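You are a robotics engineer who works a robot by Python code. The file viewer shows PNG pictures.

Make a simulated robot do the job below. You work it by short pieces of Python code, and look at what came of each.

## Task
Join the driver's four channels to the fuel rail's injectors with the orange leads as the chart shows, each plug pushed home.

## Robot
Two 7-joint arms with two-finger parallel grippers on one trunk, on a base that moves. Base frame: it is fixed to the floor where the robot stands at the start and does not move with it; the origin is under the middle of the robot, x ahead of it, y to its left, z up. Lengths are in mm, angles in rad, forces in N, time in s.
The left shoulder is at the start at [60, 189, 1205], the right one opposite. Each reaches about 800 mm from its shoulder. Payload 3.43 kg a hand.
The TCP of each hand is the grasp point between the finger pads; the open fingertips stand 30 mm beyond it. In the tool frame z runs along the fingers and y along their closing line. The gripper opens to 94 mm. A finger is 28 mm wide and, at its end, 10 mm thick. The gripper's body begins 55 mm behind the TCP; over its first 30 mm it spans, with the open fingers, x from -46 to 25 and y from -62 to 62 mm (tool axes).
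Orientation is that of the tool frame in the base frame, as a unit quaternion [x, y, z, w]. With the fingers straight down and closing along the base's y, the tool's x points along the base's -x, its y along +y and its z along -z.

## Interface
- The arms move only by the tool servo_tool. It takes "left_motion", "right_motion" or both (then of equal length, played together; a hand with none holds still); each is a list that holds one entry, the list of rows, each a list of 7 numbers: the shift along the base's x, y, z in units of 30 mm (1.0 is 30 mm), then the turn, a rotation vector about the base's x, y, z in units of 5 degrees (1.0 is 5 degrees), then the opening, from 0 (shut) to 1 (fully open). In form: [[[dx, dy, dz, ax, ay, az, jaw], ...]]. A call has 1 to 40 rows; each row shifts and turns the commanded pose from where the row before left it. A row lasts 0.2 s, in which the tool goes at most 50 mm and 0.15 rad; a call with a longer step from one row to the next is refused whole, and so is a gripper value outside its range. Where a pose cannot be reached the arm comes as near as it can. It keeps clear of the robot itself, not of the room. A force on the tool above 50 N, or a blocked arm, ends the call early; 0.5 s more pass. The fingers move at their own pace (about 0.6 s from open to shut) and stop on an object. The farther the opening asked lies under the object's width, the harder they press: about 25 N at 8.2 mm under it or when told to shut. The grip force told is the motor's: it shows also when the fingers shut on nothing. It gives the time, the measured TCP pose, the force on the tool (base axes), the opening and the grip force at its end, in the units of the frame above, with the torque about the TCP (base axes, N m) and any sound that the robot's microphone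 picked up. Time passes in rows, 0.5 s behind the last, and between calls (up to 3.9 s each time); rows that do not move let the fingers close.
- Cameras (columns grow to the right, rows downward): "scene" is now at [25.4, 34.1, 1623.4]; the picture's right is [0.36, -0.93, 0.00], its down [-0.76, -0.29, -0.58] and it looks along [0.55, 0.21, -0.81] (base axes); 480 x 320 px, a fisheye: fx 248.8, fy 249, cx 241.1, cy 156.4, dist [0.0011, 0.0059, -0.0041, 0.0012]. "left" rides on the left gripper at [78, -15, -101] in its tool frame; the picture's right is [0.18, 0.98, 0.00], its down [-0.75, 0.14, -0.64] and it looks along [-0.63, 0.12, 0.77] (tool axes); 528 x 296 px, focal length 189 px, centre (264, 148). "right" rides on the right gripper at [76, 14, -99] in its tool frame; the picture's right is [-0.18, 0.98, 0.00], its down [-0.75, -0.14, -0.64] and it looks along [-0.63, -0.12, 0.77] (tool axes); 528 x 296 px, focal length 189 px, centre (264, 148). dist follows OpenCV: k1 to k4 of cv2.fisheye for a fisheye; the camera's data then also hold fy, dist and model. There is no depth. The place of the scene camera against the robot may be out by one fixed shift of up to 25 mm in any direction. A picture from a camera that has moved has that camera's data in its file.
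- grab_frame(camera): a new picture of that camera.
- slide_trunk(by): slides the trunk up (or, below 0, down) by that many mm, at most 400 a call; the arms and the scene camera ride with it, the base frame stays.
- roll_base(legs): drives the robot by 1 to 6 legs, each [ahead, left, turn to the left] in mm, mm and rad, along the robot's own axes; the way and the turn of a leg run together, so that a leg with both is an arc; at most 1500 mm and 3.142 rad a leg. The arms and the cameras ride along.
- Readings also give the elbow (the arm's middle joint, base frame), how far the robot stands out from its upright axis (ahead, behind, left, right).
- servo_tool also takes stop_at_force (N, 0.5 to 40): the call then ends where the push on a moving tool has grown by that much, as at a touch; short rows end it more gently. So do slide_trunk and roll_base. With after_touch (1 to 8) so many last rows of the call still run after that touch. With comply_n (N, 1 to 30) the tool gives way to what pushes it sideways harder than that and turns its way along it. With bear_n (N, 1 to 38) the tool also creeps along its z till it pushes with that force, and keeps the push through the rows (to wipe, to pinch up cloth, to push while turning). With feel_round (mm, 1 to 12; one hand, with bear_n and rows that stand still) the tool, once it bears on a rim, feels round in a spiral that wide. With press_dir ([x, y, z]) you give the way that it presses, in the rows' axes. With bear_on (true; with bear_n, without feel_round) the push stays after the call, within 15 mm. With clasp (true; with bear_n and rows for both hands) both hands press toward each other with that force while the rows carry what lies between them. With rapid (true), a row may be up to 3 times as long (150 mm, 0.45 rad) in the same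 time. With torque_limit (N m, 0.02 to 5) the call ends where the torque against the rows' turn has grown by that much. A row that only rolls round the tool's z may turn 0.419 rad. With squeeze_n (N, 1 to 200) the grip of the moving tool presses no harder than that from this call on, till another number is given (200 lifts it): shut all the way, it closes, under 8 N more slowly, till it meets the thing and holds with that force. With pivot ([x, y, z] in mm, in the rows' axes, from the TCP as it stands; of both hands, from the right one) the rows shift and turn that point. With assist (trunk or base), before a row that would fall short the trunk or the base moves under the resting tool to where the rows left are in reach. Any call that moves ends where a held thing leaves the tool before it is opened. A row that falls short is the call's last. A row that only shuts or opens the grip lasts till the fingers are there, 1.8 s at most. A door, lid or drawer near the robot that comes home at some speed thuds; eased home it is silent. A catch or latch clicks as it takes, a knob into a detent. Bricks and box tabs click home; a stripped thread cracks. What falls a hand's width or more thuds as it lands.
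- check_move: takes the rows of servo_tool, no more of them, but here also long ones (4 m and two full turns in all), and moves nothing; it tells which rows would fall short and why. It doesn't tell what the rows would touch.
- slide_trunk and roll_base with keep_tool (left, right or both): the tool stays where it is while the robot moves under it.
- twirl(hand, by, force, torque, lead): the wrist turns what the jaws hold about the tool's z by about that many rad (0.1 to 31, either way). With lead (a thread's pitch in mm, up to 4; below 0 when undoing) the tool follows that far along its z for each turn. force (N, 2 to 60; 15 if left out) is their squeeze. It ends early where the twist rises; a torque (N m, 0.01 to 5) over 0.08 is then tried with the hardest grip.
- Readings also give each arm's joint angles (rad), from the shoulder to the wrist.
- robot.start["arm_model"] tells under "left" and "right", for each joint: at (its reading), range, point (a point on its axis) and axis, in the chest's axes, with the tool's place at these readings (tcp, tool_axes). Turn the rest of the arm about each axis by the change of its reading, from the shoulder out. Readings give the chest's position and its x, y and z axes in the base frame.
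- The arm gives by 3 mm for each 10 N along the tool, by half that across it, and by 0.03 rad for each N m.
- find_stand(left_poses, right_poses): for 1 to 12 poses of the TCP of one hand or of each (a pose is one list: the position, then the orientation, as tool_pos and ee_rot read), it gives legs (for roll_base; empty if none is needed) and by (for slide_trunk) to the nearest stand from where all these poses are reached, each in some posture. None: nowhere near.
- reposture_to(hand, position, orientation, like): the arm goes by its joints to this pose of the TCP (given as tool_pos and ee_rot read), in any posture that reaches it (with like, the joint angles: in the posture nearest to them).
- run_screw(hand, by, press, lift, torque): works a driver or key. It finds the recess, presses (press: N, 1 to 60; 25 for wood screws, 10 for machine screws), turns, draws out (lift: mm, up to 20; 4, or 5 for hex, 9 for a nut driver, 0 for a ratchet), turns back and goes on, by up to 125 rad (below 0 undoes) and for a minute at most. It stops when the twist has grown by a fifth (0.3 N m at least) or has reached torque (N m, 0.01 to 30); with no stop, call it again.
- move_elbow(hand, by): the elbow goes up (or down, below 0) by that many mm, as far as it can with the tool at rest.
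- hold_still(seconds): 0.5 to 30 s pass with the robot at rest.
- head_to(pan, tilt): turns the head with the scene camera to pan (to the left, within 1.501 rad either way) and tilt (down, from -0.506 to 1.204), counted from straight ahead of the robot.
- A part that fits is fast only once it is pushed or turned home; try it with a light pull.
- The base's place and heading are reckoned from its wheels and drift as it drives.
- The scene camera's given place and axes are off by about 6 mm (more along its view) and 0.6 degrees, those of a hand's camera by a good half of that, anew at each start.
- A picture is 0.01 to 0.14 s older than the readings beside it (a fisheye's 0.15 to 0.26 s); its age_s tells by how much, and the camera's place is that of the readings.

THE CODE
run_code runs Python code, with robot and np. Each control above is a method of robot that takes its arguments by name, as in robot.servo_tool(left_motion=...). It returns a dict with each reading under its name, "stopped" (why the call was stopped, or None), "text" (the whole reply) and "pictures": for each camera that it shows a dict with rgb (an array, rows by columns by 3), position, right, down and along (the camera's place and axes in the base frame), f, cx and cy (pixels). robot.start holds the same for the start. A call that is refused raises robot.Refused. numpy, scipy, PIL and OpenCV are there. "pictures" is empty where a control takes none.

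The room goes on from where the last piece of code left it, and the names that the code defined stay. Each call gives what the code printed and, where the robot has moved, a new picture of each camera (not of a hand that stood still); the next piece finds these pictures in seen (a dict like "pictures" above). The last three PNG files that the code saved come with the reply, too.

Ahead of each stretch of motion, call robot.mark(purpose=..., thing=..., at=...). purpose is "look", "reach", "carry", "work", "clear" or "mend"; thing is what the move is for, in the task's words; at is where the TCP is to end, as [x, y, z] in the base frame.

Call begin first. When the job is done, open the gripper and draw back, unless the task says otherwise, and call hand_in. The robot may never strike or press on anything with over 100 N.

Request:
begin()

```text
The code runs in /workdir/runs/start0.
t: 0.0
left_tool_pos: [167.8, 426.6, 1150.0]
left_ee_rot: [0.0, 1.0, 0.0, 0.0]
left_contact_force: [0.1, -0.6, 0.5]
left_wrist_torque: [-0.02, -0.01, -0.01]
left_grip_width: 94.0
left_finger_force: 0.2
left_joint angles: [1.145, 0.028, 0.009, 2.313, 0.0, 0.792, -1.145]
left_elbow: [78.4, 230.0, 1522.6]
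right_tool_pos: [285.9, 17.2, 1162.3]
right_ee_rot: [0.0, 1.0, 0.0, 0.0]
right_contact_force: [-0.1, 0.6, 0.6]
right_wrist_torque: [0.03, 0.03, -0.01]
right_grip_width: 93.7
right_finger_force: 0.1
right_joint angles: [-0.74, 0.063, 0.131, 2.068, 0.0, 0.881, 0.74]
right_elbow: [116.9, -139.6, 1513.5]
trunk travel left (down, up): [-777.0, 213.0]
robot x, y, heading: [-2.1, 0.6, 0.004]
stands out: [339.0, 230.0, 491.0, 280.0]
chest position: [-0.2, 1.2, 1205.6]
chest axes: [[1.0, 0.0, -0.0003], [0.0, 1.0, -0.001], [0.0003, 0.001, 1.0]]
head pan, tilt: [0.365, 0.946]
at 0 s; pictures: scene, right, left
```

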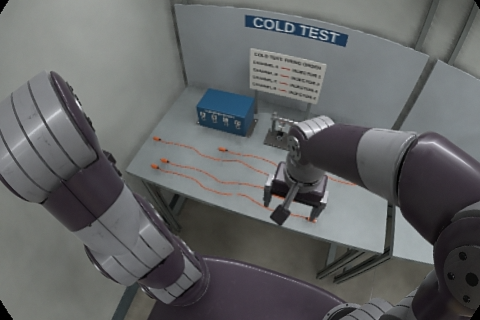

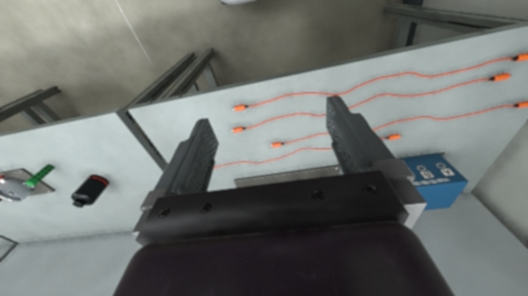

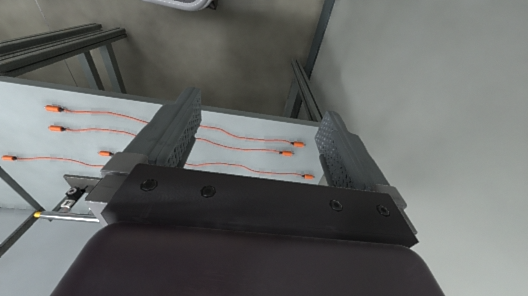

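```python
from PIL import Image
import cv2, os
print(robot.start.keys())
print(robot.start['text'])
print(robot.start['arm_model'])
P=robot.start['pictures']
for k,v in P.items():
    print(k,{a:b for a,b in v.items() if a!='rgb'})
def save(p,name,box=None,s=3):
    im=Image.fromarray(np.asarray(p['rgb']).astype(np.uint8))
    if box: im=im.crop(box)
    im=im.resize((int(im.width*s),int(im.height*s)),Image.LANCZOS)
    im.save(name)
save(P['scene'],'a.png',(120,0,400,240),5)
save(P['right'],'b.png',None,3)
save(P['left'],'c.png',None,3)
```

```text
dict_keys(['stopped', 'text', 't', 'left_tool_pos', 'left_ee_rot', 'left_contact_force', 'left_wrist_torque', 'left_grip_width', 'left_finger_force', 'left_joint angles', 'left_elbow', 'right_tool_pos', 'right_ee_rot', 'right_contact_force', 'right_wrist_torque', 'right_grip_width', 'right_finger_force', 'right_joint angles', 'right_elbow', 'trunk travel left (down, up)', 'robot x, y, heading', 'stands out', 'chest position', 'chest axes', 'head pan, tilt', 'pictures', 'arm_model'])
t: 0.0
left_tool_pos: [167.8, 426.6, 1150.0]
left_ee_rot: [0.0, 1.0, 0.0, 0.0]
left_contact_force: [0.1, -0.6, 0.5]
left_wrist_torque: [-0.02, -0.01, -0.01]
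left_grip_width: 94.0
left_finger_force: 0.2
left_joint angles: [1.145, 0.028, 0.009, 2.313, 0.0, 0.792, -1.145]
left_elbow: [78.4, 230.0, 1522.6]
right_tool_pos: [285.9, 17.2, 1162.3]
right_ee_rot: [0.0, 1.0, 0.0, 0.0]
right_contact_force: [-0.1, 0.6, 0.6]
right_wrist_torque: [0.03, 0.03, -0.01]
right_grip_width: 93.7
right_finger_force: 0.1
right_joint angles: [-0.74, 0.063, 0.131, 2.068, 0.0, 0.881, 0.74]
right_elbow: [116.9, -139.6, 1513.5]
trunk travel left (down, up): [-777.0, 213.0]
robot x, y, heading: [-2.1, 0.6, 0.004]
stands out: [339.0, 230.0, 491.0, 280.0]
chest position: [-0.2, 1.2, 1205.6]
chest axes: [[1.0, 0.0, -0.0003], [0.0, 1.0, -0.001], [0.0003, 0.001, 1.0]]
head pan, tilt: [0.365, 0.946]
{'left': {'at': [1.14546, 0.02862, 0.00838, 2.31221, 0.0, 0.7922, -1.14546], 'range': [[-2.25147, 2.25147], [-0.31416, 2.70526], [-0.45379, 1.65806], [0.03491, 2.56563], [-2.86234, 2.86234], [-2.00713, 0.95993], [-3.00197, 3.00197]], 'point': [[59.7, 187.7, -99.4], [59.7, 187.6, 0.6], [61.5, 191.6, 159.3], [78.2, 228.4, 316.7], [113.7, 306.7, 280.7], [167.8, 426.1, 151.7], [167.8, 426.2, 81.7]], 'axis': [[-0.0003, -0.001, 1.0], [-0.9109, 0.4126, 0.0002], [-0.9109, 0.4126, 0.0002], [-0.9109, 0.4126, 0.0002], [-0.2939, -0.6492, 0.7016], [-0.9109, 0.4127, 0.0002], [-0.0002, -0.0011, 1.0]], 'slides': [False, False, False, False, False, False, False], 'tcp': [167.8, 426.4, -53.3], 'tool_axes': [[-1.0, 0.0, -0.0002], [0.0, 1.0, 0.0011], [0.0002, 0.0011, -1.0]]}, 'right': {'at': [-0.74054, 0.06196, 0.13073, 2.06769, 0.0, 0.88122, 0.74037], 'range': [[-2.25147, 2.25147], [-0.31416, 2.70526], [-0.45379, 1.65806], [0.03491, 2.56563], [-2.86234, 2.86234], [-2.00713, 0.95993], [-3.00197, 3.00197]], 'point': [[59.7, -189.9, -99.8], [59.7, -190.0, 0.2], [66.9, -183.6, 158.7], [114.4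, -140.2, 307.9], [180.0, -80.3, 279.7], [284.8, 15.6, 162.8], [284.8, 15.6, 92.8]], 'axis': [[0.0003, 0.001, -1.0], [-0.6747, 0.7381, 0.0006], [-0.6747, 0.7381, 0.0006], [-0.6747, 0.7381, 0.0006], [0.5697, 0.5212, -0.6355], [-0.6747, 0.7381, 0.0005], [0.0002, 0.0009, -1.0]], 'slides': [False, False, False, False, False, False, False], 'tcp': [284.8, 15.8, -42.2], 'tool_axes': [[-1.0, -0.0001, -0.0002], [-0.0001, 1.0, 0.0009], [0.0002, 0.0009, -1.0]]}}
scene {'position': array([  25.4,   34.1, 1623.4]), 'right': array([ 3.566e-01, -9.343e-01,  8.000e-04]), 'down': array([-0.7578, -0.2898, -0.5845]), 'along': array([ 0.5464,  0.2078, -0.8114]), 'f': 248.8, 'cx': 241.1, 'cy': 156.4, 'fy': 249.0, 'dist': array([ 0.0011,  0.0059, -0.0041,  0.0012]), 'model': 'fisheye', 'age_s': 0.243}
right {'position': array([ 210.2,   31.5, 1261.4]), 'right': array([ 1.834e-01,  9.830e-01, -2.000e-04]), 'down': array([ 0.7534, -0.1404,  0.6423]), 'along': array([ 0.6314, -0.1179, -0.7664]), 'f': 189.4, 'cx': 264.0, 'cy': 148.0, 'age_s': 0.141}
left {'position': array([  92.2,  413.1, 1251.9]), 'right': array([-0.1857,  0.9826, -0.0014]), 'down': array([0.7534, 0.1433, 0.6418]), 'along': array([ 0.6308,  0.1182, -0.7669]), 'f': 189.4, 'cx': 264.0, 'cy': 148.0, 'age_s': 0.14}
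at 0 s; pictures: a.png, b.png, c.png
```

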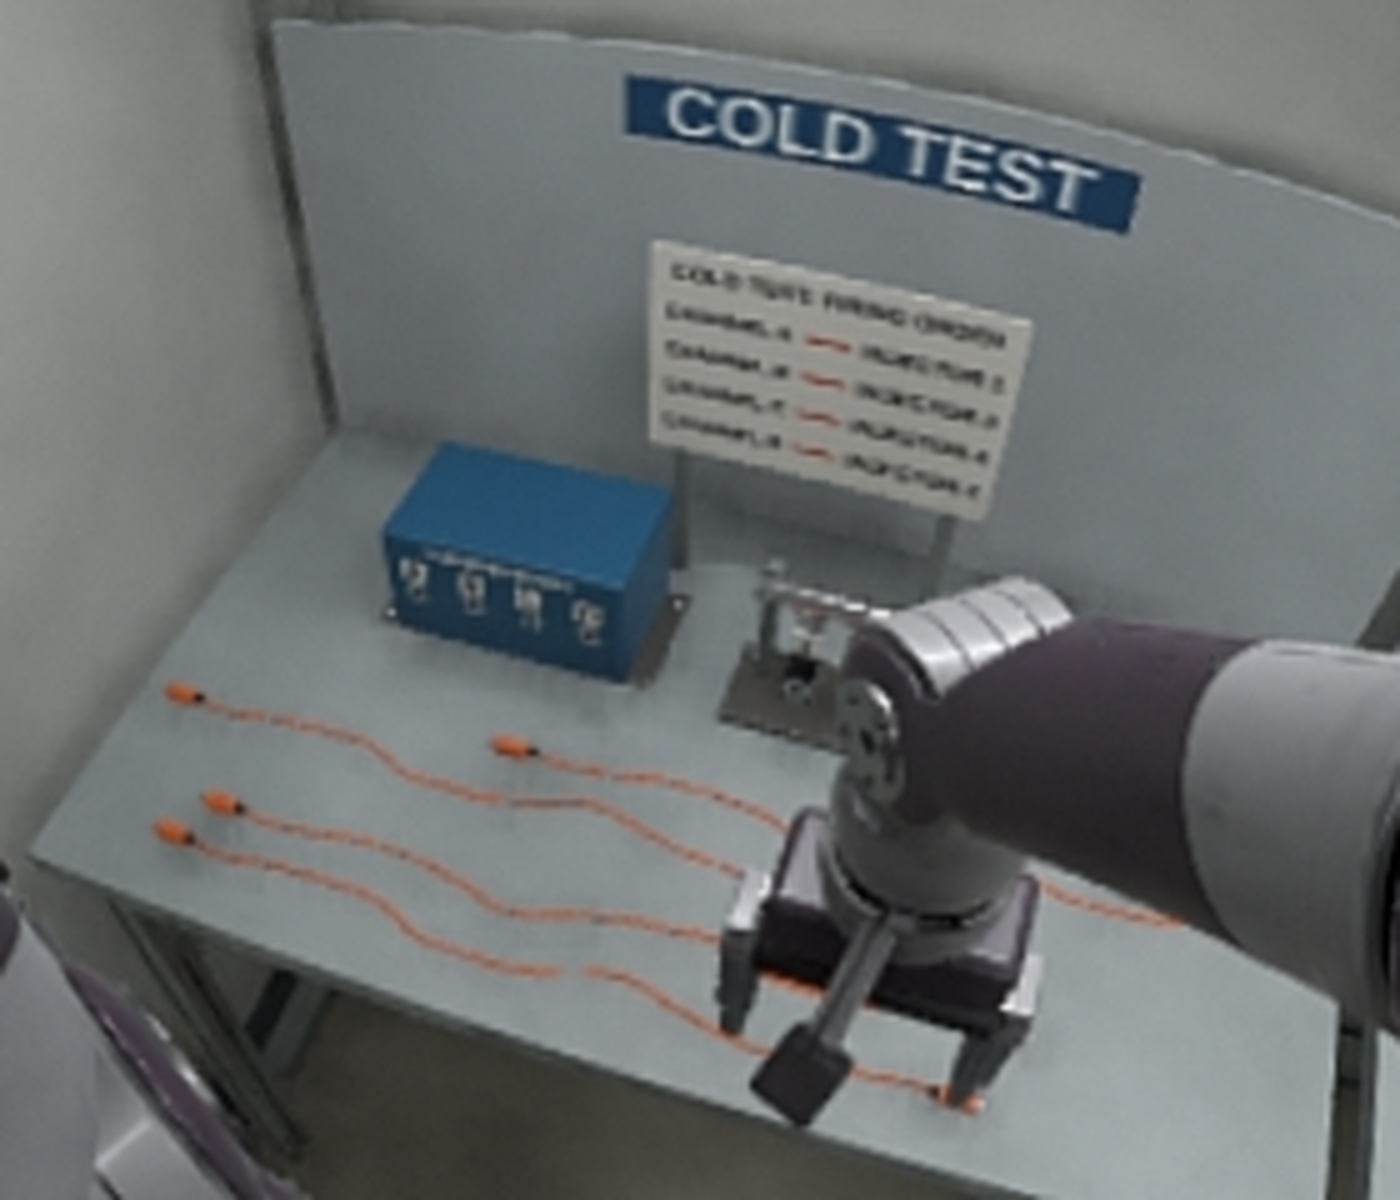

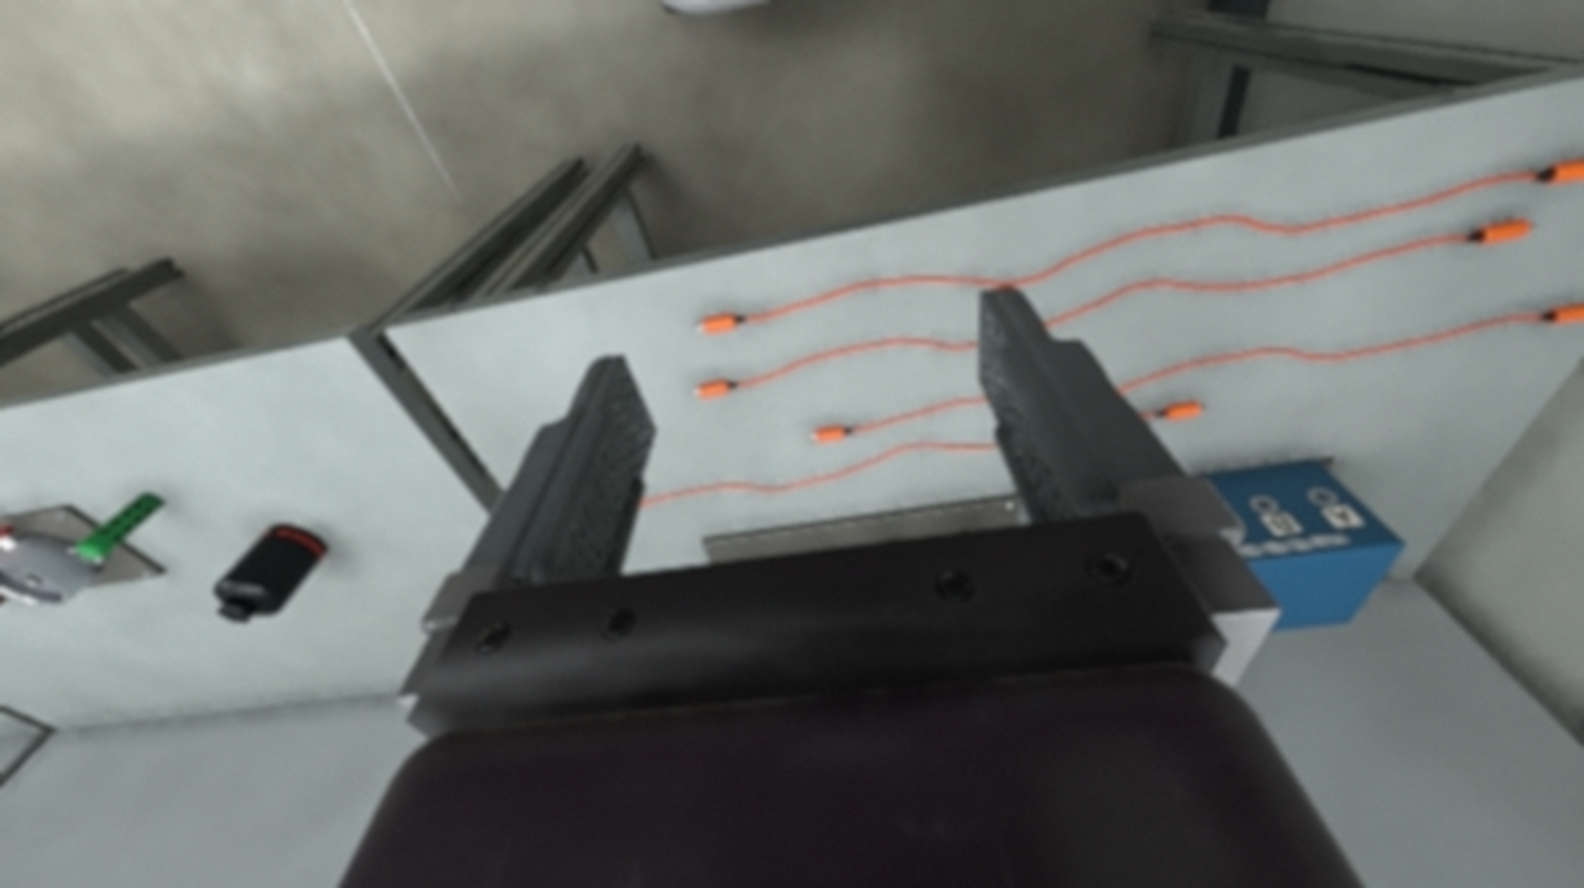

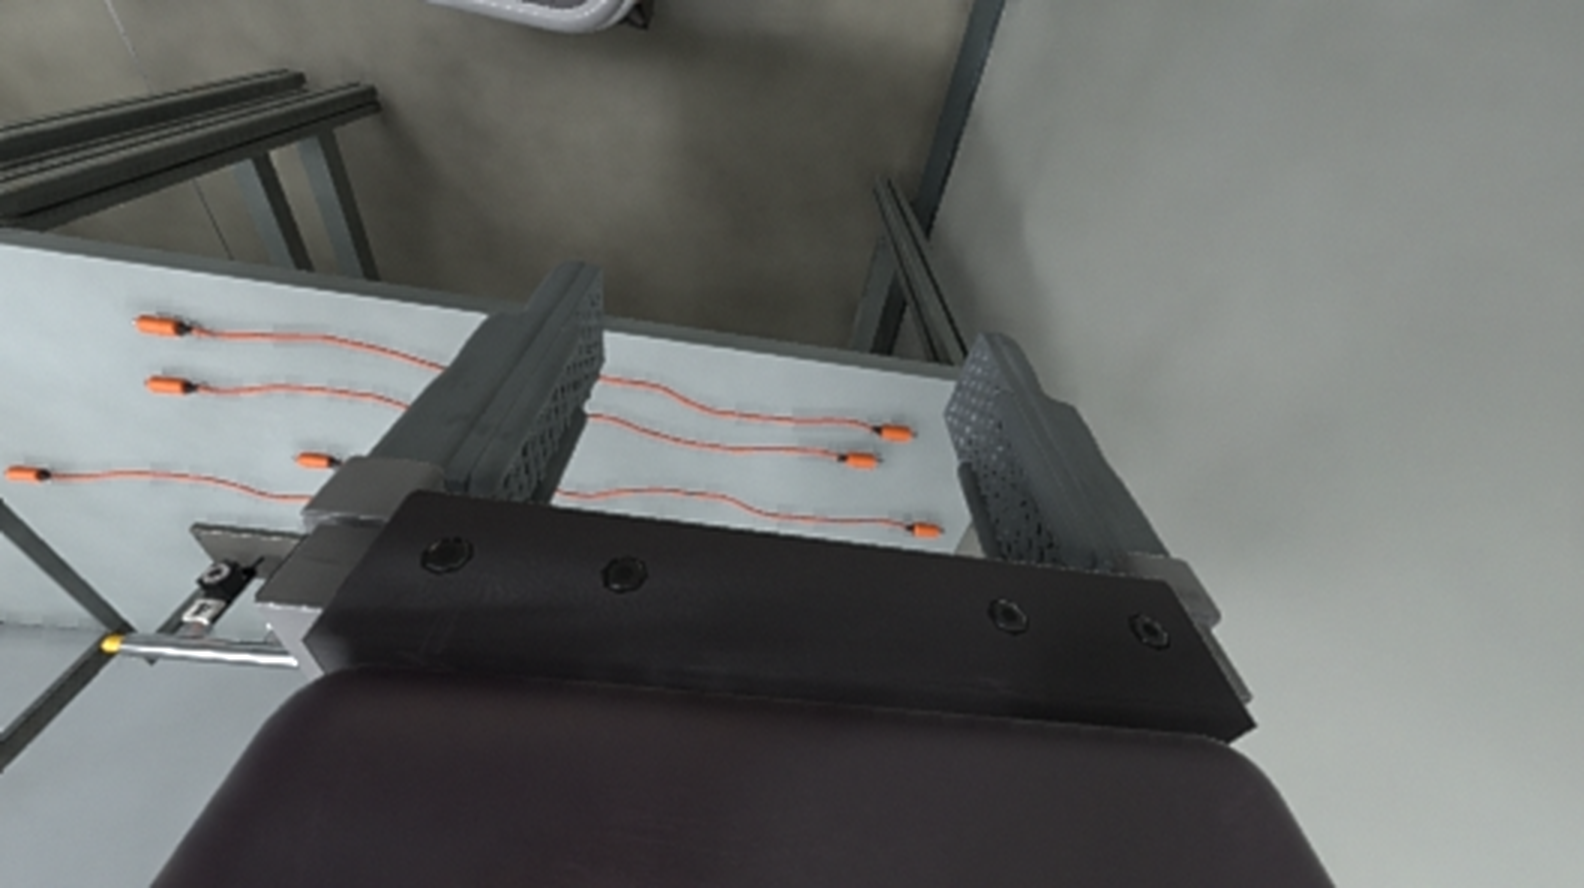

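```python
from scipy.spatial.transform import Rotation as Rot
np.set_printoptions(precision=2,suppress=True,linewidth=150)
def ray(p,u,v):
    if p.get('model')=='fisheye':
        K=np.array([[p['f'],0,p['cx']],[0,p['fy'],p['cy']],[0,0,1.]])
        x,y=cv2.fisheye.undistortPoints(np.array([[[u,v]]],float),K,np.array(p['dist'],float).reshape(4,1))[0,0]
    else:
        x=(u-p['cx'])/p['f'];y=(v-p['cy'])/p['f']
    d=np.array(p['right'])*x+np.array(p['down'])*y+np.array(p['along'])
    return np.array(p['position'],float),d/np.linalg.norm(d)
def proj(p,X):
    X=np.atleast_2d(np.array(X,float))-np.array(p['position'])
    c=np.stack([X@np.array(p['right']),X@np.array(p['down']),X@np.array(p['along'])],1)
    if p.get('model')=='fisheye':
        r=np.hypot(c[:,0],c[:,1]);th=np.arctan2(r,c[:,2]);k=p['dist']
        td=th*(1+k[0]*th**2+k[1]*th**4+k[2]*th**6+k[3]*th**8)
        return np.stack([p['cx']+p['f']*td*c[:,0]/r,p['cy']+p['fy']*td*c[:,1]/r],1)
    return np.stack([p['cx']+p['f']*c[:,0]/c[:,2],p['cy']+p['f']*c[:,1]/c[:,2]],1)
def tri(*rs):
    A=np.zeros((3,3));b=np.zeros(3)
    for o,d in rs:
        M=np.eye(3)-np.outer(d,d);A+=M;b+=M@o
    X=np.linalg.solve(A,b)
    return X,[round(float(np.linalg.norm(np.cross(X-o,d))),1) for o,d in rs]
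def hit(p,u,v,val,ax=2):
    o,d=ray(p,u,v);return o+d*(val-o[ax])/d[ax]
S0,R0,L0=P['scene'],P['right'],P['left']
def s5(u,v): return (120+u/5-.5,v/5-.5)
def h3(u,v): return (u/3-.5,v/3-.5)
print(tri(ray(R0,*h3(720,323)),ray(L0,*h3(157,325))))
print(tri(ray(R0,*h3(714,389)),ray(L0,*h3(167,385))))
print(tri(ray(R0,*h3(830,434)),ray(L0,*h3(315,460))))
print(tri(ray(R0,*h3(1504,232)),ray(L0,*h3(862,460))))
print(tri(ray(R0,*h3(1504,232)),ray(L0,*h3(862,460)),ray(S0,*s5(221,803))))
print(tri(ray(L0,*h3(897,433)),ray(S0,*s5(172,831))))
print(tri(ray(L0,*h3(926,529)),ray(S0,*s5(181,693))))
print(tri(ray(R0,*h3(1184,411)),ray(S0,*s5(511,746))))
```

```text
(array([423.47, -74.31, 818.73]), [4.2, 4.2])
(array([489.42, -97.77, 818.39]), [3.5, 3.5])
(array([565.85,   1.24, 815.52]), [2.9, 2.9])
(array([469.84, 557.58, 803.81]), [2.4, 2.4])
(array([458.82, 548.26, 807.04]), [10.3, 7.4, 16.0])
(array([413.8 , 572.85, 804.3 ]), [10.9, 10.9])
(array([536.32, 642.16, 813.79]), [10.4, 10.4])
(array([545.18, 305.74, 873.35]), [7.0, 7.0])
at 0 s; pictures: none, as the robot has not moved
```

```python
Z=805
for n,(u,v) in dict(tabFL=(33,853),tabBL=(335,430),tabF=(1030,1195),boxFL=(395,625),boxFR=(625,683),railFL=(720,718),p1=(172,831),p2=(221,803),p3=(181,693),p4=(511,746),p1r=(960,1100)).items():
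    print('S',n,hit(S0,*s5(u,v),Z))
for n,(u,v) in dict(tabFR=(385,328),tabF=(1580,78),railFR=(705,540),railFL=(1015,497),boxFL=(1315,460),p4=(1184,411),p2=(1504,232),p1r=(720,323),p2r=(714,389),p3r=(830,434),tabBL=(1415,580)).items():
    print('R',n,hit(R0,*h3(u,v),Z))
for n,(u,v) in dict(tabF=(0,245),tabF2=(950,380),railFR=(192,525),p1=(897,433),p2=(862,460),p3=(926,529),p1r=(157,325),p2r=(167,385),p3r=(315,460),p4r=(22,473)).items():
    print('L',n,hit(L0,*h3(u,v),Z))
fr=[robot.grab_frame(camera='scene') for i in range(8)]
print(fr[0].keys(), fr[0]['text'])
```

```text
S tabFL [338.33 668.68 805.  ]
S tabBL [911.17 686.55 805.  ]
S tabF [ 352.14 -157.14  805.  ]
S boxFL [674.09 488.03 805.  ]
S boxFR [682.59 268.47 805.  ]
S railFL [675.14 179.85 805.  ]
S p1 [404.43 561.89 805.  ]
S p2 [444.37 536.46 805.  ]
S p3 [534.26 636.51 805.  ]
S p4 [584.54 333.06 805.  ]
S p1r [406.87 -90.46 805.  ]
R tabFR [ 384.7  -372.36  805.  ]
R tabF [363.86 546.38 805.  ]
R railFR [ 714.06 -172.19  805.  ]
R railFL [707.14 194.26 805.  ]
R boxFL [708.43 506.48 805.  ]
R p4 [613.43 352.3  805.  ]
R p2 [471.75 558.55 805.  ]
R p1r [434.78 -76.84 805.  ]
R p2r [ 502.   -101.24  805.  ]
R p3r [577.9   1.1 805. ]
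R tabBL [960.5  717.74 805.  ]
L tabF [ 373.61 -174.97  805.  ]
L tabF2 [353.99 610.88 805.  ]
L railFR [ 709.21 -183.5   805.  ]
L p1 [424.2  581.29 805.  ]
L p2 [465.85 556.16 805.  ]
L p3 [555.9  657.76 805.  ]
L p1r [428.85 -89.06 805.  ]
L p2r [ 497.1  -112.48  805.  ]
L p3r [573.13  -7.73 805.  ]
L p4r [ 652.03 -323.09  805.  ]
dict_keys(['stopped', 'text', 'taken', 'pictures']) taken
at 0 s; pictures: none, as the robot has not moved
```

```python
def avg(cam,n=8):
    ps=[robot.grab_frame(camera=cam)['pictures'][cam] for i in range(n)]
    p=dict(ps[-1]);p['rgb']=np.mean([np.asarray(q['rgb'],float) for q in ps],0);return p
S0a=avg('scene',16)
save(S0a,'a.png',(240,40,335,112),14)
save(S0a,'b.png',(190,80,300,155),12)
print(robot.hold_still.__doc__)
```

```text
None
at 0 s; pictures: a.png, b.png
```

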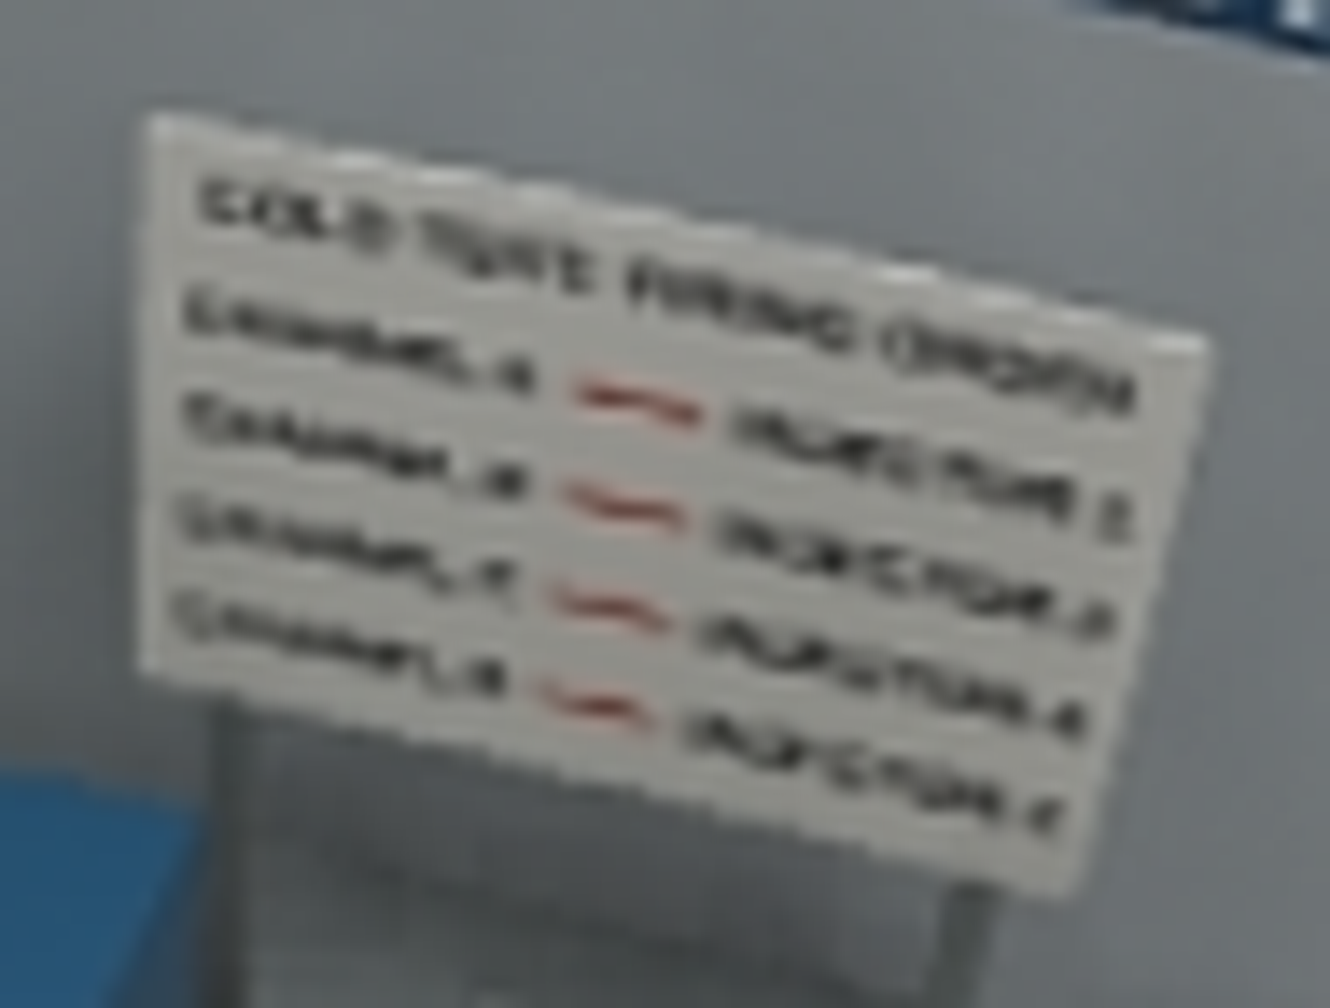

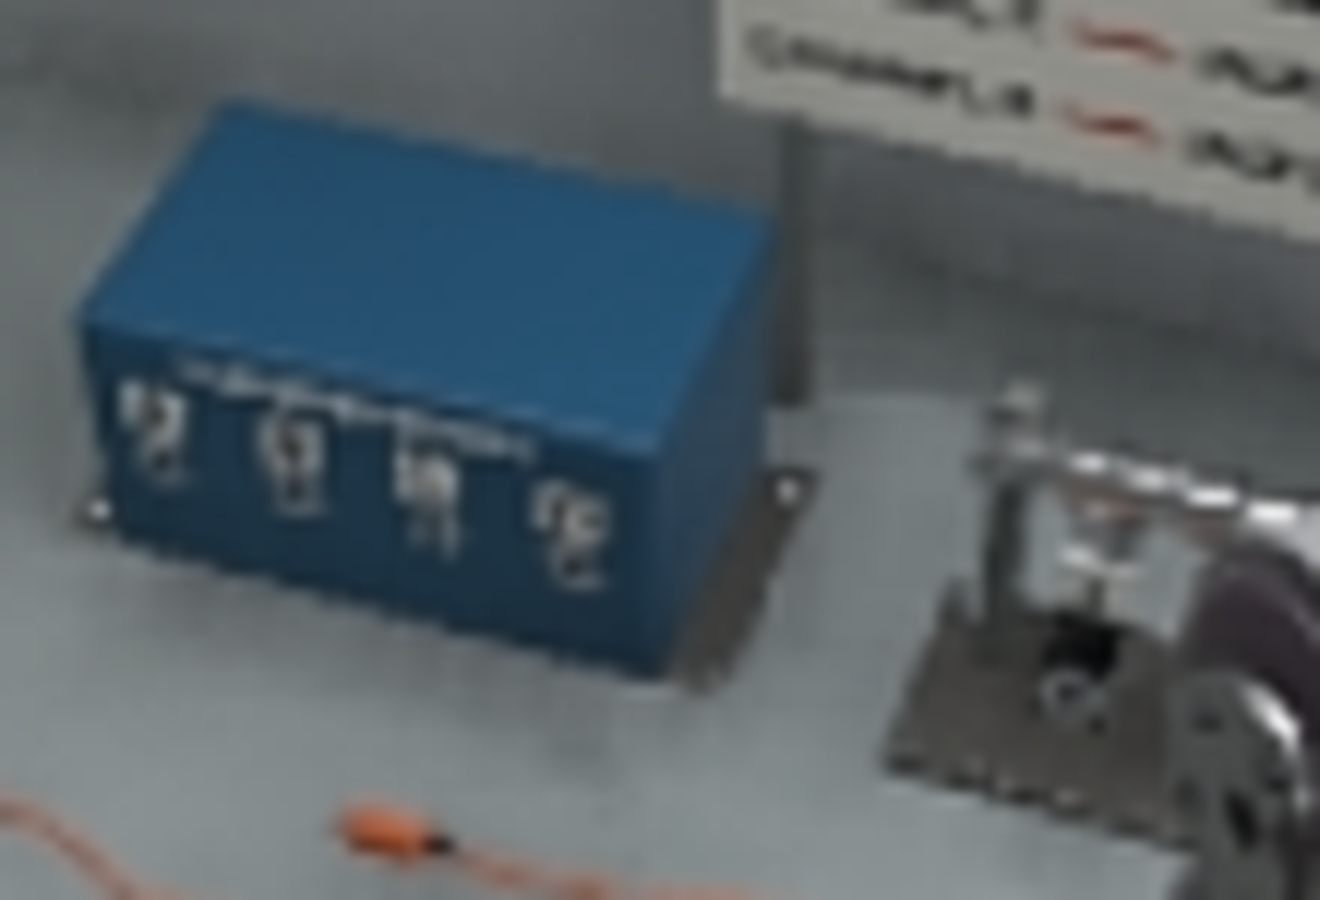

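```python
R0a=avg('right',8);L0a=avg('left',8)
save(R0a,'a.png',(375,120,485,220),12)
save(L0a,'b.png',(0,95,120,230),9)
save(L0a,'c.png',(150,75,380,200),6)
for n,(u,v) in dict(A=(1323,496),B=(1264,505),top=(1402,545)).items(): print(n,hit(R0,*h3(u,v),705,0))
for x in (720,740,760): print('inj',hit(L0,*h3(214,575),x,0),hit(L0,*h3(112,645),x+30,0))
```

```text
A [705.   478.71 857.54]
B [705.   422.55 860.06]
top [705.   500.78 924.15]
inj [ 720.   -125.7   859.99] [ 750.   -181.14  934.27]
inj [ 740.   -142.86  847.51] [ 770.   -199.21  924.61]
inj [ 760.   -160.03  835.02] [ 790.   -217.27  914.95]
at 0 s; pictures: a.png, b.png, c.png
```

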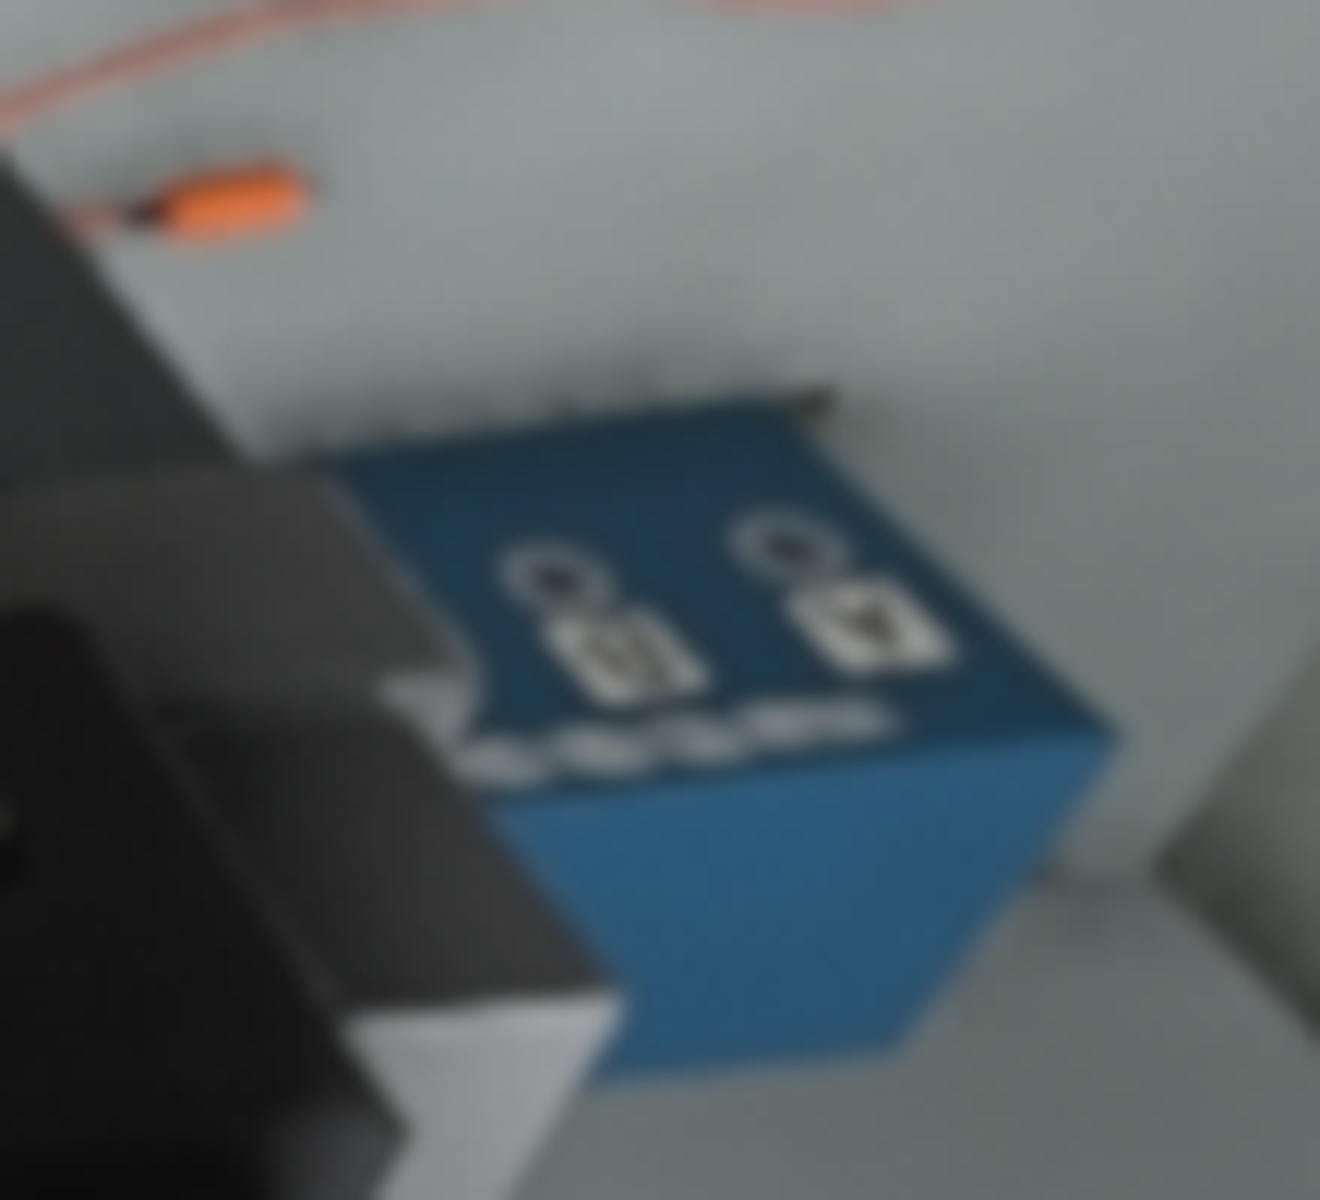

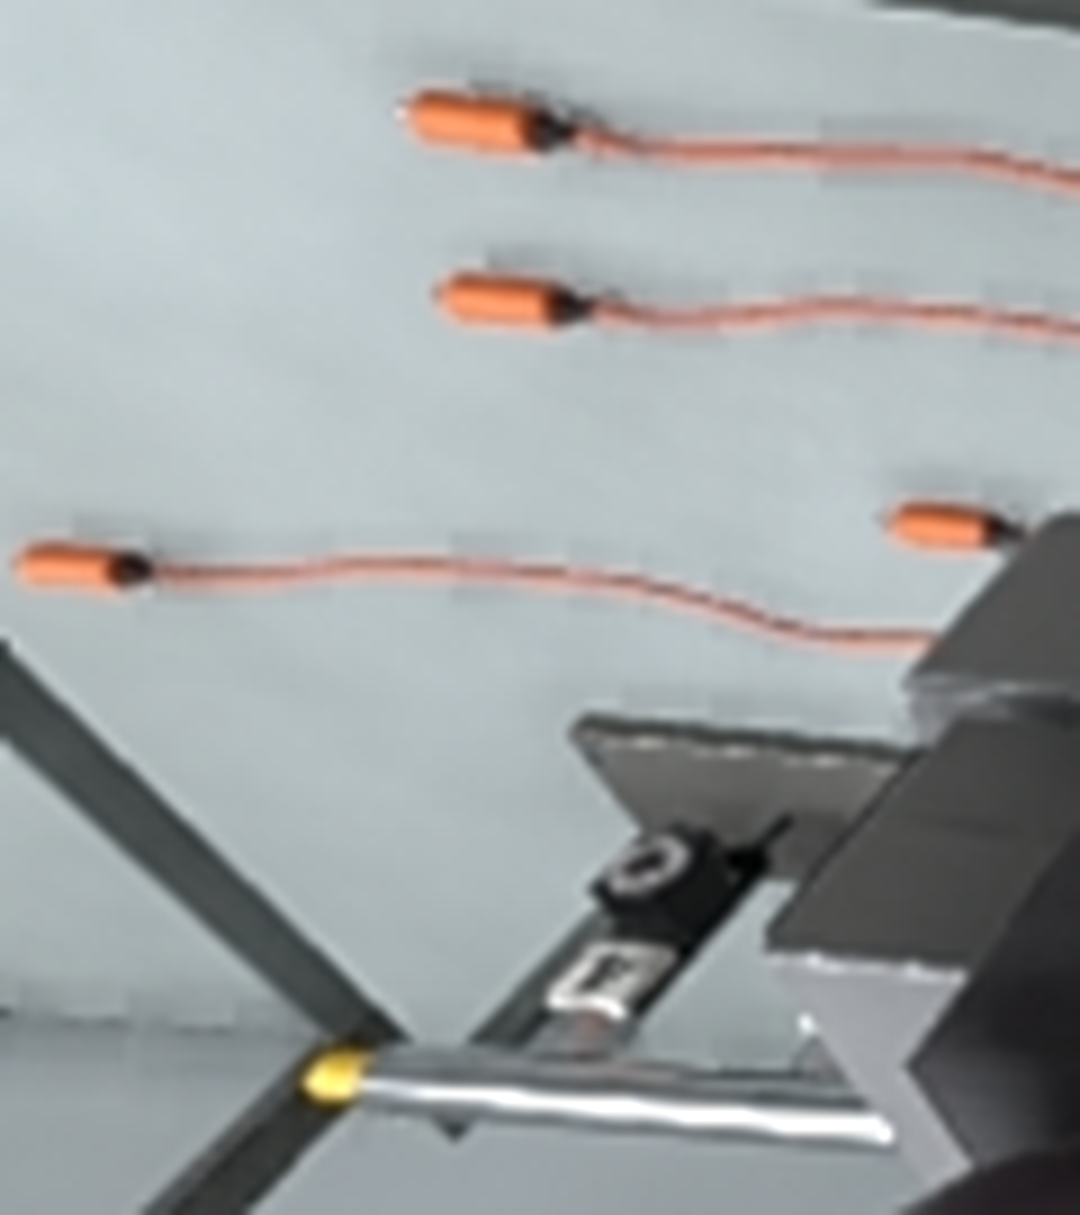

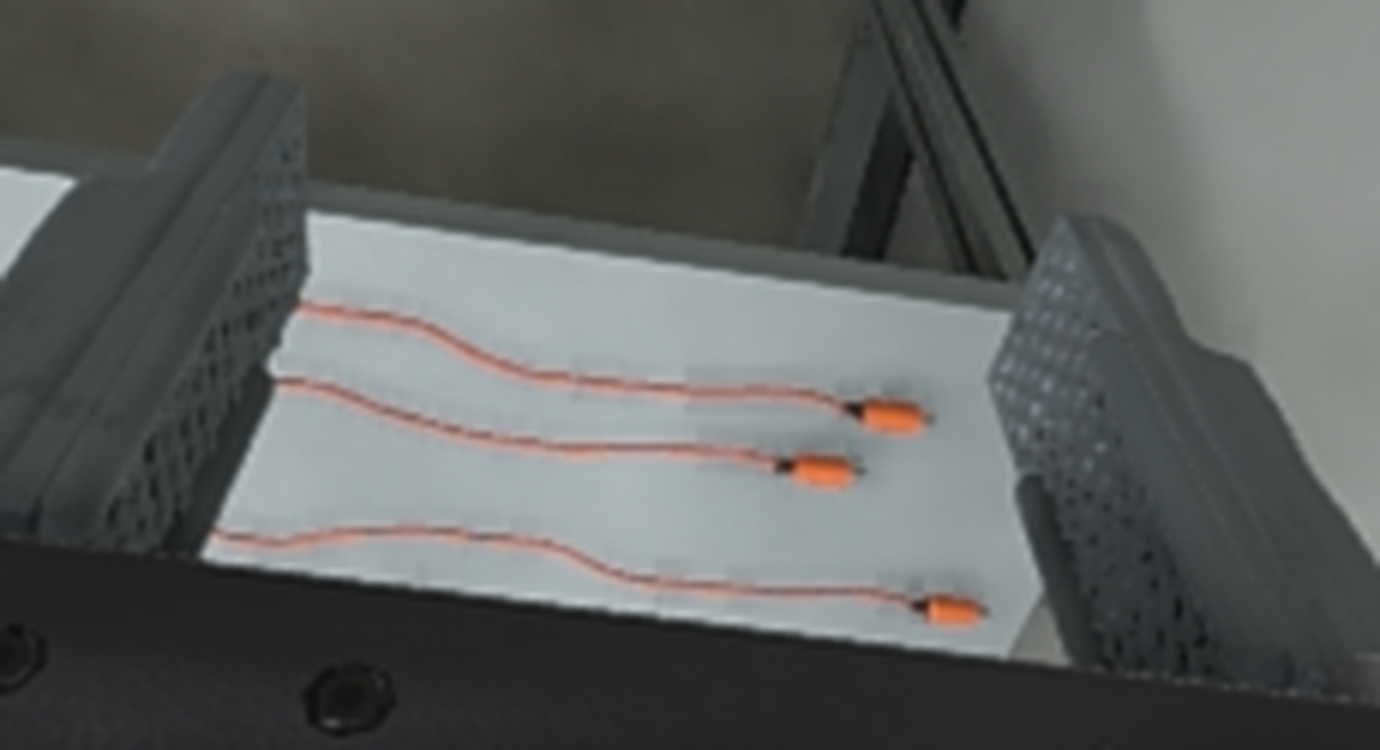

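```python
R_DOWN=Rot.from_quat([0,1,0,0])
def ori(yaw,tilt):
    return Rot.from_euler('z',yaw,degrees=True)*Rot.from_euler('y',-tilt,degrees=True)*R_DOWN
print(ori(0,20).as_matrix())
def pose(p,r): return [float(x) for x in p]+[float(x) for x in r.as_quat()]
LP=[pose([x,y-10,838],ori(90,20)) for x,y in [(424,581),(466,556),(556,658),(610,352)]]+[pose([680,y,885],ori(0,20)) for y in (479,423,367,311)]
RP=[pose([x,y+10,838],ori(-90,20)) for x,y in [(428,-78),(495,-102),(572,0),(645,-315)]]+[pose([695,y,885],ori(0,20)) for y in (130,45,-40,-125)]
print(robot.find_stand(left_poses=LP,right_poses=RP))
AM=robot.start['arm_model']
def fk(h,q):
    m=AM[h];T=np.eye(4);pts=[]
    for i in range(7):
        p=np.array(m['point'][i]);a=np.array(m['axis'][i]);a=a/np.linalg.norm(a)
        pts.append((T@np.r_[p,1])[:3])
        R=Rot.from_rotvec(a*(q[i]-m['at'][i])).as_matrix();M=np.eye(4);M[:3,:3]=R;M[:3,3]=p-R@p;T=T@M
    return (T@np.r_[m['tcp'],1])[:3],T[:3,:3]@np.array(m['tool_axes']).T,np.array(pts)
for bx,by,dz in [(0,0,0),(100,150,-100),(100,170,-130),(80,170,-130)]:
    for h,PP,sy in(('left',LP,189),('right',RP,-189)):
        sh=np.array([60+bx,sy+by,1205+dz])
        print(bx,by,dz,h,[int(np.linalg.norm(np.array(p[:3])-205*Rot.from_quat(p[3:]).as_matrix()[:,2]-sh)) for p in PP])
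print(fk('left',[0,1.57,0,0.035,0,0,0]))
```

```text
[[-0.94  0.    0.34]
 [ 0.    1.    0.  ]
 [-0.34  0.   -0.94]]
{'stopped': None, 'text': 'legs: [[225.0, 75.0, 0.0]]\nby: 0.0', 'legs': [[225.0, 75.0, 0.0]], 'by': 0.0, 'pictures': {}}
0 0 0 left [510, 526, 653, 582, 634, 611, 591, 577]
0 0 0 right [449, 497, 604, 612, 661, 624, 597, 582]
100 150 -100 left [318, 343, 468, 461, 471, 458, 451, 451]
100 150 -100 right [281, 343, 435, 528, 495, 473, 465, 473]
100 170 -130 left [302, 330, 454, 460, 465, 454, 449, 452]
100 170 -130 right [272, 337, 426, 532, 488, 469, 465, 476]
80 170 -130 left [320, 349, 472, 480, 484, 474, 469, 472]
80 170 -130 right [292, 357, 445, 550, 507, 489, 485, 496]
(array([853.57, 187.65, -15.32]), array([[-0.03, -0.  ,  1.  ],
       [ 0.  ,  1.  ,  0.  ],
       [-1.  ,  0.  , -0.03]]), array([[ 59.7 , 187.7 , -99.4 ],
       [ 59.68, 187.57,   0.6 ],
       [218.44, 187.62,   0.77],
       [377.23, 187.66, -33.79],
       [464.88, 187.59,  -2.1 ],
       [648.69, 187.56,  -8.33],
       [718.65, 187.59, -10.7 ]]))
at 0 s; pictures: scene
```

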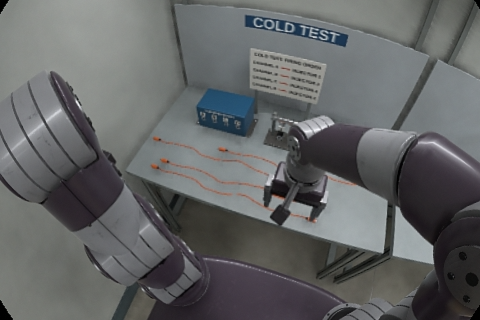

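```python
from scipy.optimize import least_squares
def ik(h,p,R,chest,q0=None):
    m=AM[h];rg=np.array(m['range']);q0=np.array(m['at']) if q0 is None else np.array(q0)
    mid=rg.mean(1);hw=(rg[:,1]-rg[:,0])/2
    def f(q):
        t,Rr,_=fk(h,q)
        return np.r_[t+chest-p,200*Rot.from_matrix(R.as_matrix()@Rr.T).as_rotvec(),1.0*((q-mid)/hw)**3]
    s=least_squares(f,np.clip(q0,rg[:,0]+.01,rg[:,1]-.01),bounds=(rg[:,0],rg[:,1]),max_nfev=60)
    return s.x,np.linalg.norm(s.fun[:6]),np.min(np.minimum(s.x-rg[:,0],rg[:,1]-s.x))
for st in [(100,150,-100),(80,150,-30)]:
    print(st)
    for h,PP in(('left',LP),('right',RP)):
        for p in PP:
            q,e,m=ik(h,np.array(p[:3]),Rot.from_quat(p[3:]),np.array([0,0,1205])+st)
            print(h,p[:3],q,round(e,1),round(m,2))
print(hit(L0,*h3(560,30),100),hit(R0,*h3(700,10),100))
print('wall',hit(L0,*h3(990,0),0),hit(L0,*h3(925,200),0))
```

```text
(100, 150, -100)
left [424.0, 571.0, 838.0] [ 0.55  0.52  0.53  1.94  1.47 -0.3  -0.47] 0.0 0.63
left [466.0, 546.0, 838.0] [ 0.42  0.65  0.35  1.94  1.73 -0.32 -0.62] 0.0 0.63
left [556.0, 648.0, 838.0] [ 0.54  0.97  0.11  1.49  2.46 -0.48 -1.52] 0.0 0.4
left [610.0, 342.0, 838.0] [-0.15  0.94  0.14  1.51  2.58 -0.68 -0.96] 0.0 0.29
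left [680.0, 479.0, 885.0] [ 0.3   0.83  0.21  1.41  0.29  0.38 -0.55] 0.0 0.58
left [680.0, 423.0, 885.0] [ 0.19  0.79  0.23  1.47  0.21  0.32 -0.37] 0.0 0.64
left [680.0, 367.0, 885.0] [ 0.07  0.77  0.23  1.5   0.08  0.29 -0.14] 0.0 0.67
left [680.0, 311.0, 885.0] [-0.06  0.77  0.23  1.5  -0.07  0.28  0.12] 0.0 0.68
right [428.0, -68.0, 838.0] [-0.16  0.11  1.09  1.71 -0.92  0.44  2.61] 0.0 0.39
right [495.0, -92.0, 838.0] [-0.05  0.33  0.92  1.56 -0.8   0.5   2.36] 0.0 0.46
right [572.0, 10.0, 838.0] [-0.28  0.87  0.18  1.62 -0.57  0.65  2.35] 0.0 0.31
right [645.0, -305.0, 838.0] [ 0.38  1.13  0.08  1.12 -0.5   0.73  1.55] 0.0 0.23
right [695.0, 130.0, 885.0] [-0.35  0.91  0.17  1.29 -0.27  0.46  0.57] 0.0 0.5
right [695.0, 45.0, 885.0] [-0.18  0.83  0.21  1.4  -0.18  0.36  0.34] 0.0 0.6
right [695.0, -40.0, 885.0] [ 0.    0.81  0.22  1.44 -0.    0.33  0.  ] 0.0 0.63
right [695.0, -125.0, 885.0] [ 0.18  0.83  0.21  1.4   0.17  0.36 -0.33] 0.0 0.6
(80, 150, -30)
left [424.0, 571.0, 838.0] [ 0.52  0.78  0.52  1.77  1.24 -0.32 -0.2 ] 0.0 0.79
left [466.0, 546.0, 838.0] [ 0.4   0.92  0.3   1.8   1.52 -0.32 -0.37] 0.0 0.75
left [556.0, 648.0, 838.0] [ 0.52  1.2   0.1   1.29  2.43 -0.47 -1.47] 0.0 0.43
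left [610.0, 342.0, 838.0] [-0.14  1.17  0.14  1.31  2.56 -0.66 -0.95] 0.0 0.3
left [680.0, 479.0, 885.0] [ 0.29  1.04  0.22  1.23  0.31  0.33 -0.57] 0.0 0.63
left [680.0, 423.0, 885.0] [ 0.18  1.    0.24  1.29  0.23  0.27 -0.39] 0.0 0.69
left [680.0, 367.0, 885.0] [ 0.06  0.98  0.26  1.32  0.09  0.24 -0.15] 0.0 0.71
left [680.0, 311.0, 885.0] [-0.06  0.98  0.26  1.32 -0.08  0.24  0.13] 0.0 0.71
right [428.0, -68.0, 838.0] [-0.14  0.3   1.28  1.36 -0.98  0.42  2.66] 0.0 0.34
right [495.0, -92.0, 838.0] [-0.05  0.5   1.11  1.2  -0.81  0.49  2.37] 0.0 0.47
right [572.0, 10.0, 838.0] [-0.27  1.08  0.2   1.42 -0.6   0.62  2.37] 0.0 0.34
right [645.0, -305.0, 838.0] [ 0.37  1.4   0.05  0.86 -0.48  0.76  1.54] 0.0 0.2
right [695.0, 130.0, 885.0] [-0.34  1.12  0.18  1.1  -0.28  0.43  0.57] 0.0 0.53
right [695.0, 45.0, 885.0] [-0.17  1.04  0.22  1.21 -0.19  0.32  0.34] 0.0 0.64
right [695.0, -40.0, 885.0] [ 0.    1.02  0.24  1.25 -0.    0.29  0.  ] 0.0 0.67
right [695.0, -125.0, 885.0] [ 0.17  1.04  0.22  1.21  0.18  0.32 -0.34] 0.0 0.64
[237.8   49.17 100.  ] [ 232.14 -127.25  100.  ]
wall [ 68.43 753.67   0.  ] [406.58 753.11   0.  ]
at 0 s; pictures: none, as the robot has not moved
```

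```python
ST=dict(robot.start)
def upd(r,show=True):
    for k,v in r.items():
        if k!='pictures': ST[k]=v
    if show: print(r['text'])
    return r
robot.mark(purpose='reach',thing='orange leads on the bench',at=[268,557,1050])
r=upd(robot.roll_base(legs=[[100,130,0]]),False);print(r['stopped'])
r=upd(robot.slide_trunk(by=-100))
S1=avg('scene');R1=avg('right');L1=avg('left')
save(S1,'a.png',(120,0,440,240),4.5);save(R1,'b.png');save(L1,'c.png')
```

```text
None
t: 3.7
left_tool_pos: [270.2, 558.0, 1050.8]
left_ee_rot: [0.001, 1.0, 0.0, 0.0]
left_contact_force: [-0.6, 0.7, -0.8]
left_wrist_torque: [0.0, -0.02, -0.01]
left_grip_width: 94.0
left_finger_force: 0.0
left_joint angles: [1.147, 0.028, 0.009, 2.313, 0.0, 0.794, -1.147]
left_elbow: [180.1, 357.6, 1421.2]
right_tool_pos: [386.6, 147.1, 1062.5]
right_ee_rot: [0.001, 1.0, 0.0, 0.0]
right_contact_force: [0.1, 1.7, 0.0]
right_wrist_torque: [-0.04, -0.03, -0.03]
right_grip_width: 93.7
right_finger_force: 0.0
right_joint angles: [-0.74, 0.059, 0.133, 2.066, 0.0, 0.885, 0.742]
right_elbow: [216.7, -8.7, 1411.1]
trunk travel left (down, up): [-677.0, 313.0]
robot x, y, heading: [102.1, 127.0, 0.002]
stands out: [339.0, 251.0, 490.0, 281.0]
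chest position: [102.9, 130.2, 1105.5]
chest axes: [[1.0, -0.0013, -0.0001], [0.0013, 1.0, -0.0009], [0.0001, 0.0009, 1.0]]
head pan, tilt: [0.365, 0.946]
at 4 s; pictures: scene, right, left, a.png, b.png, c.png
```

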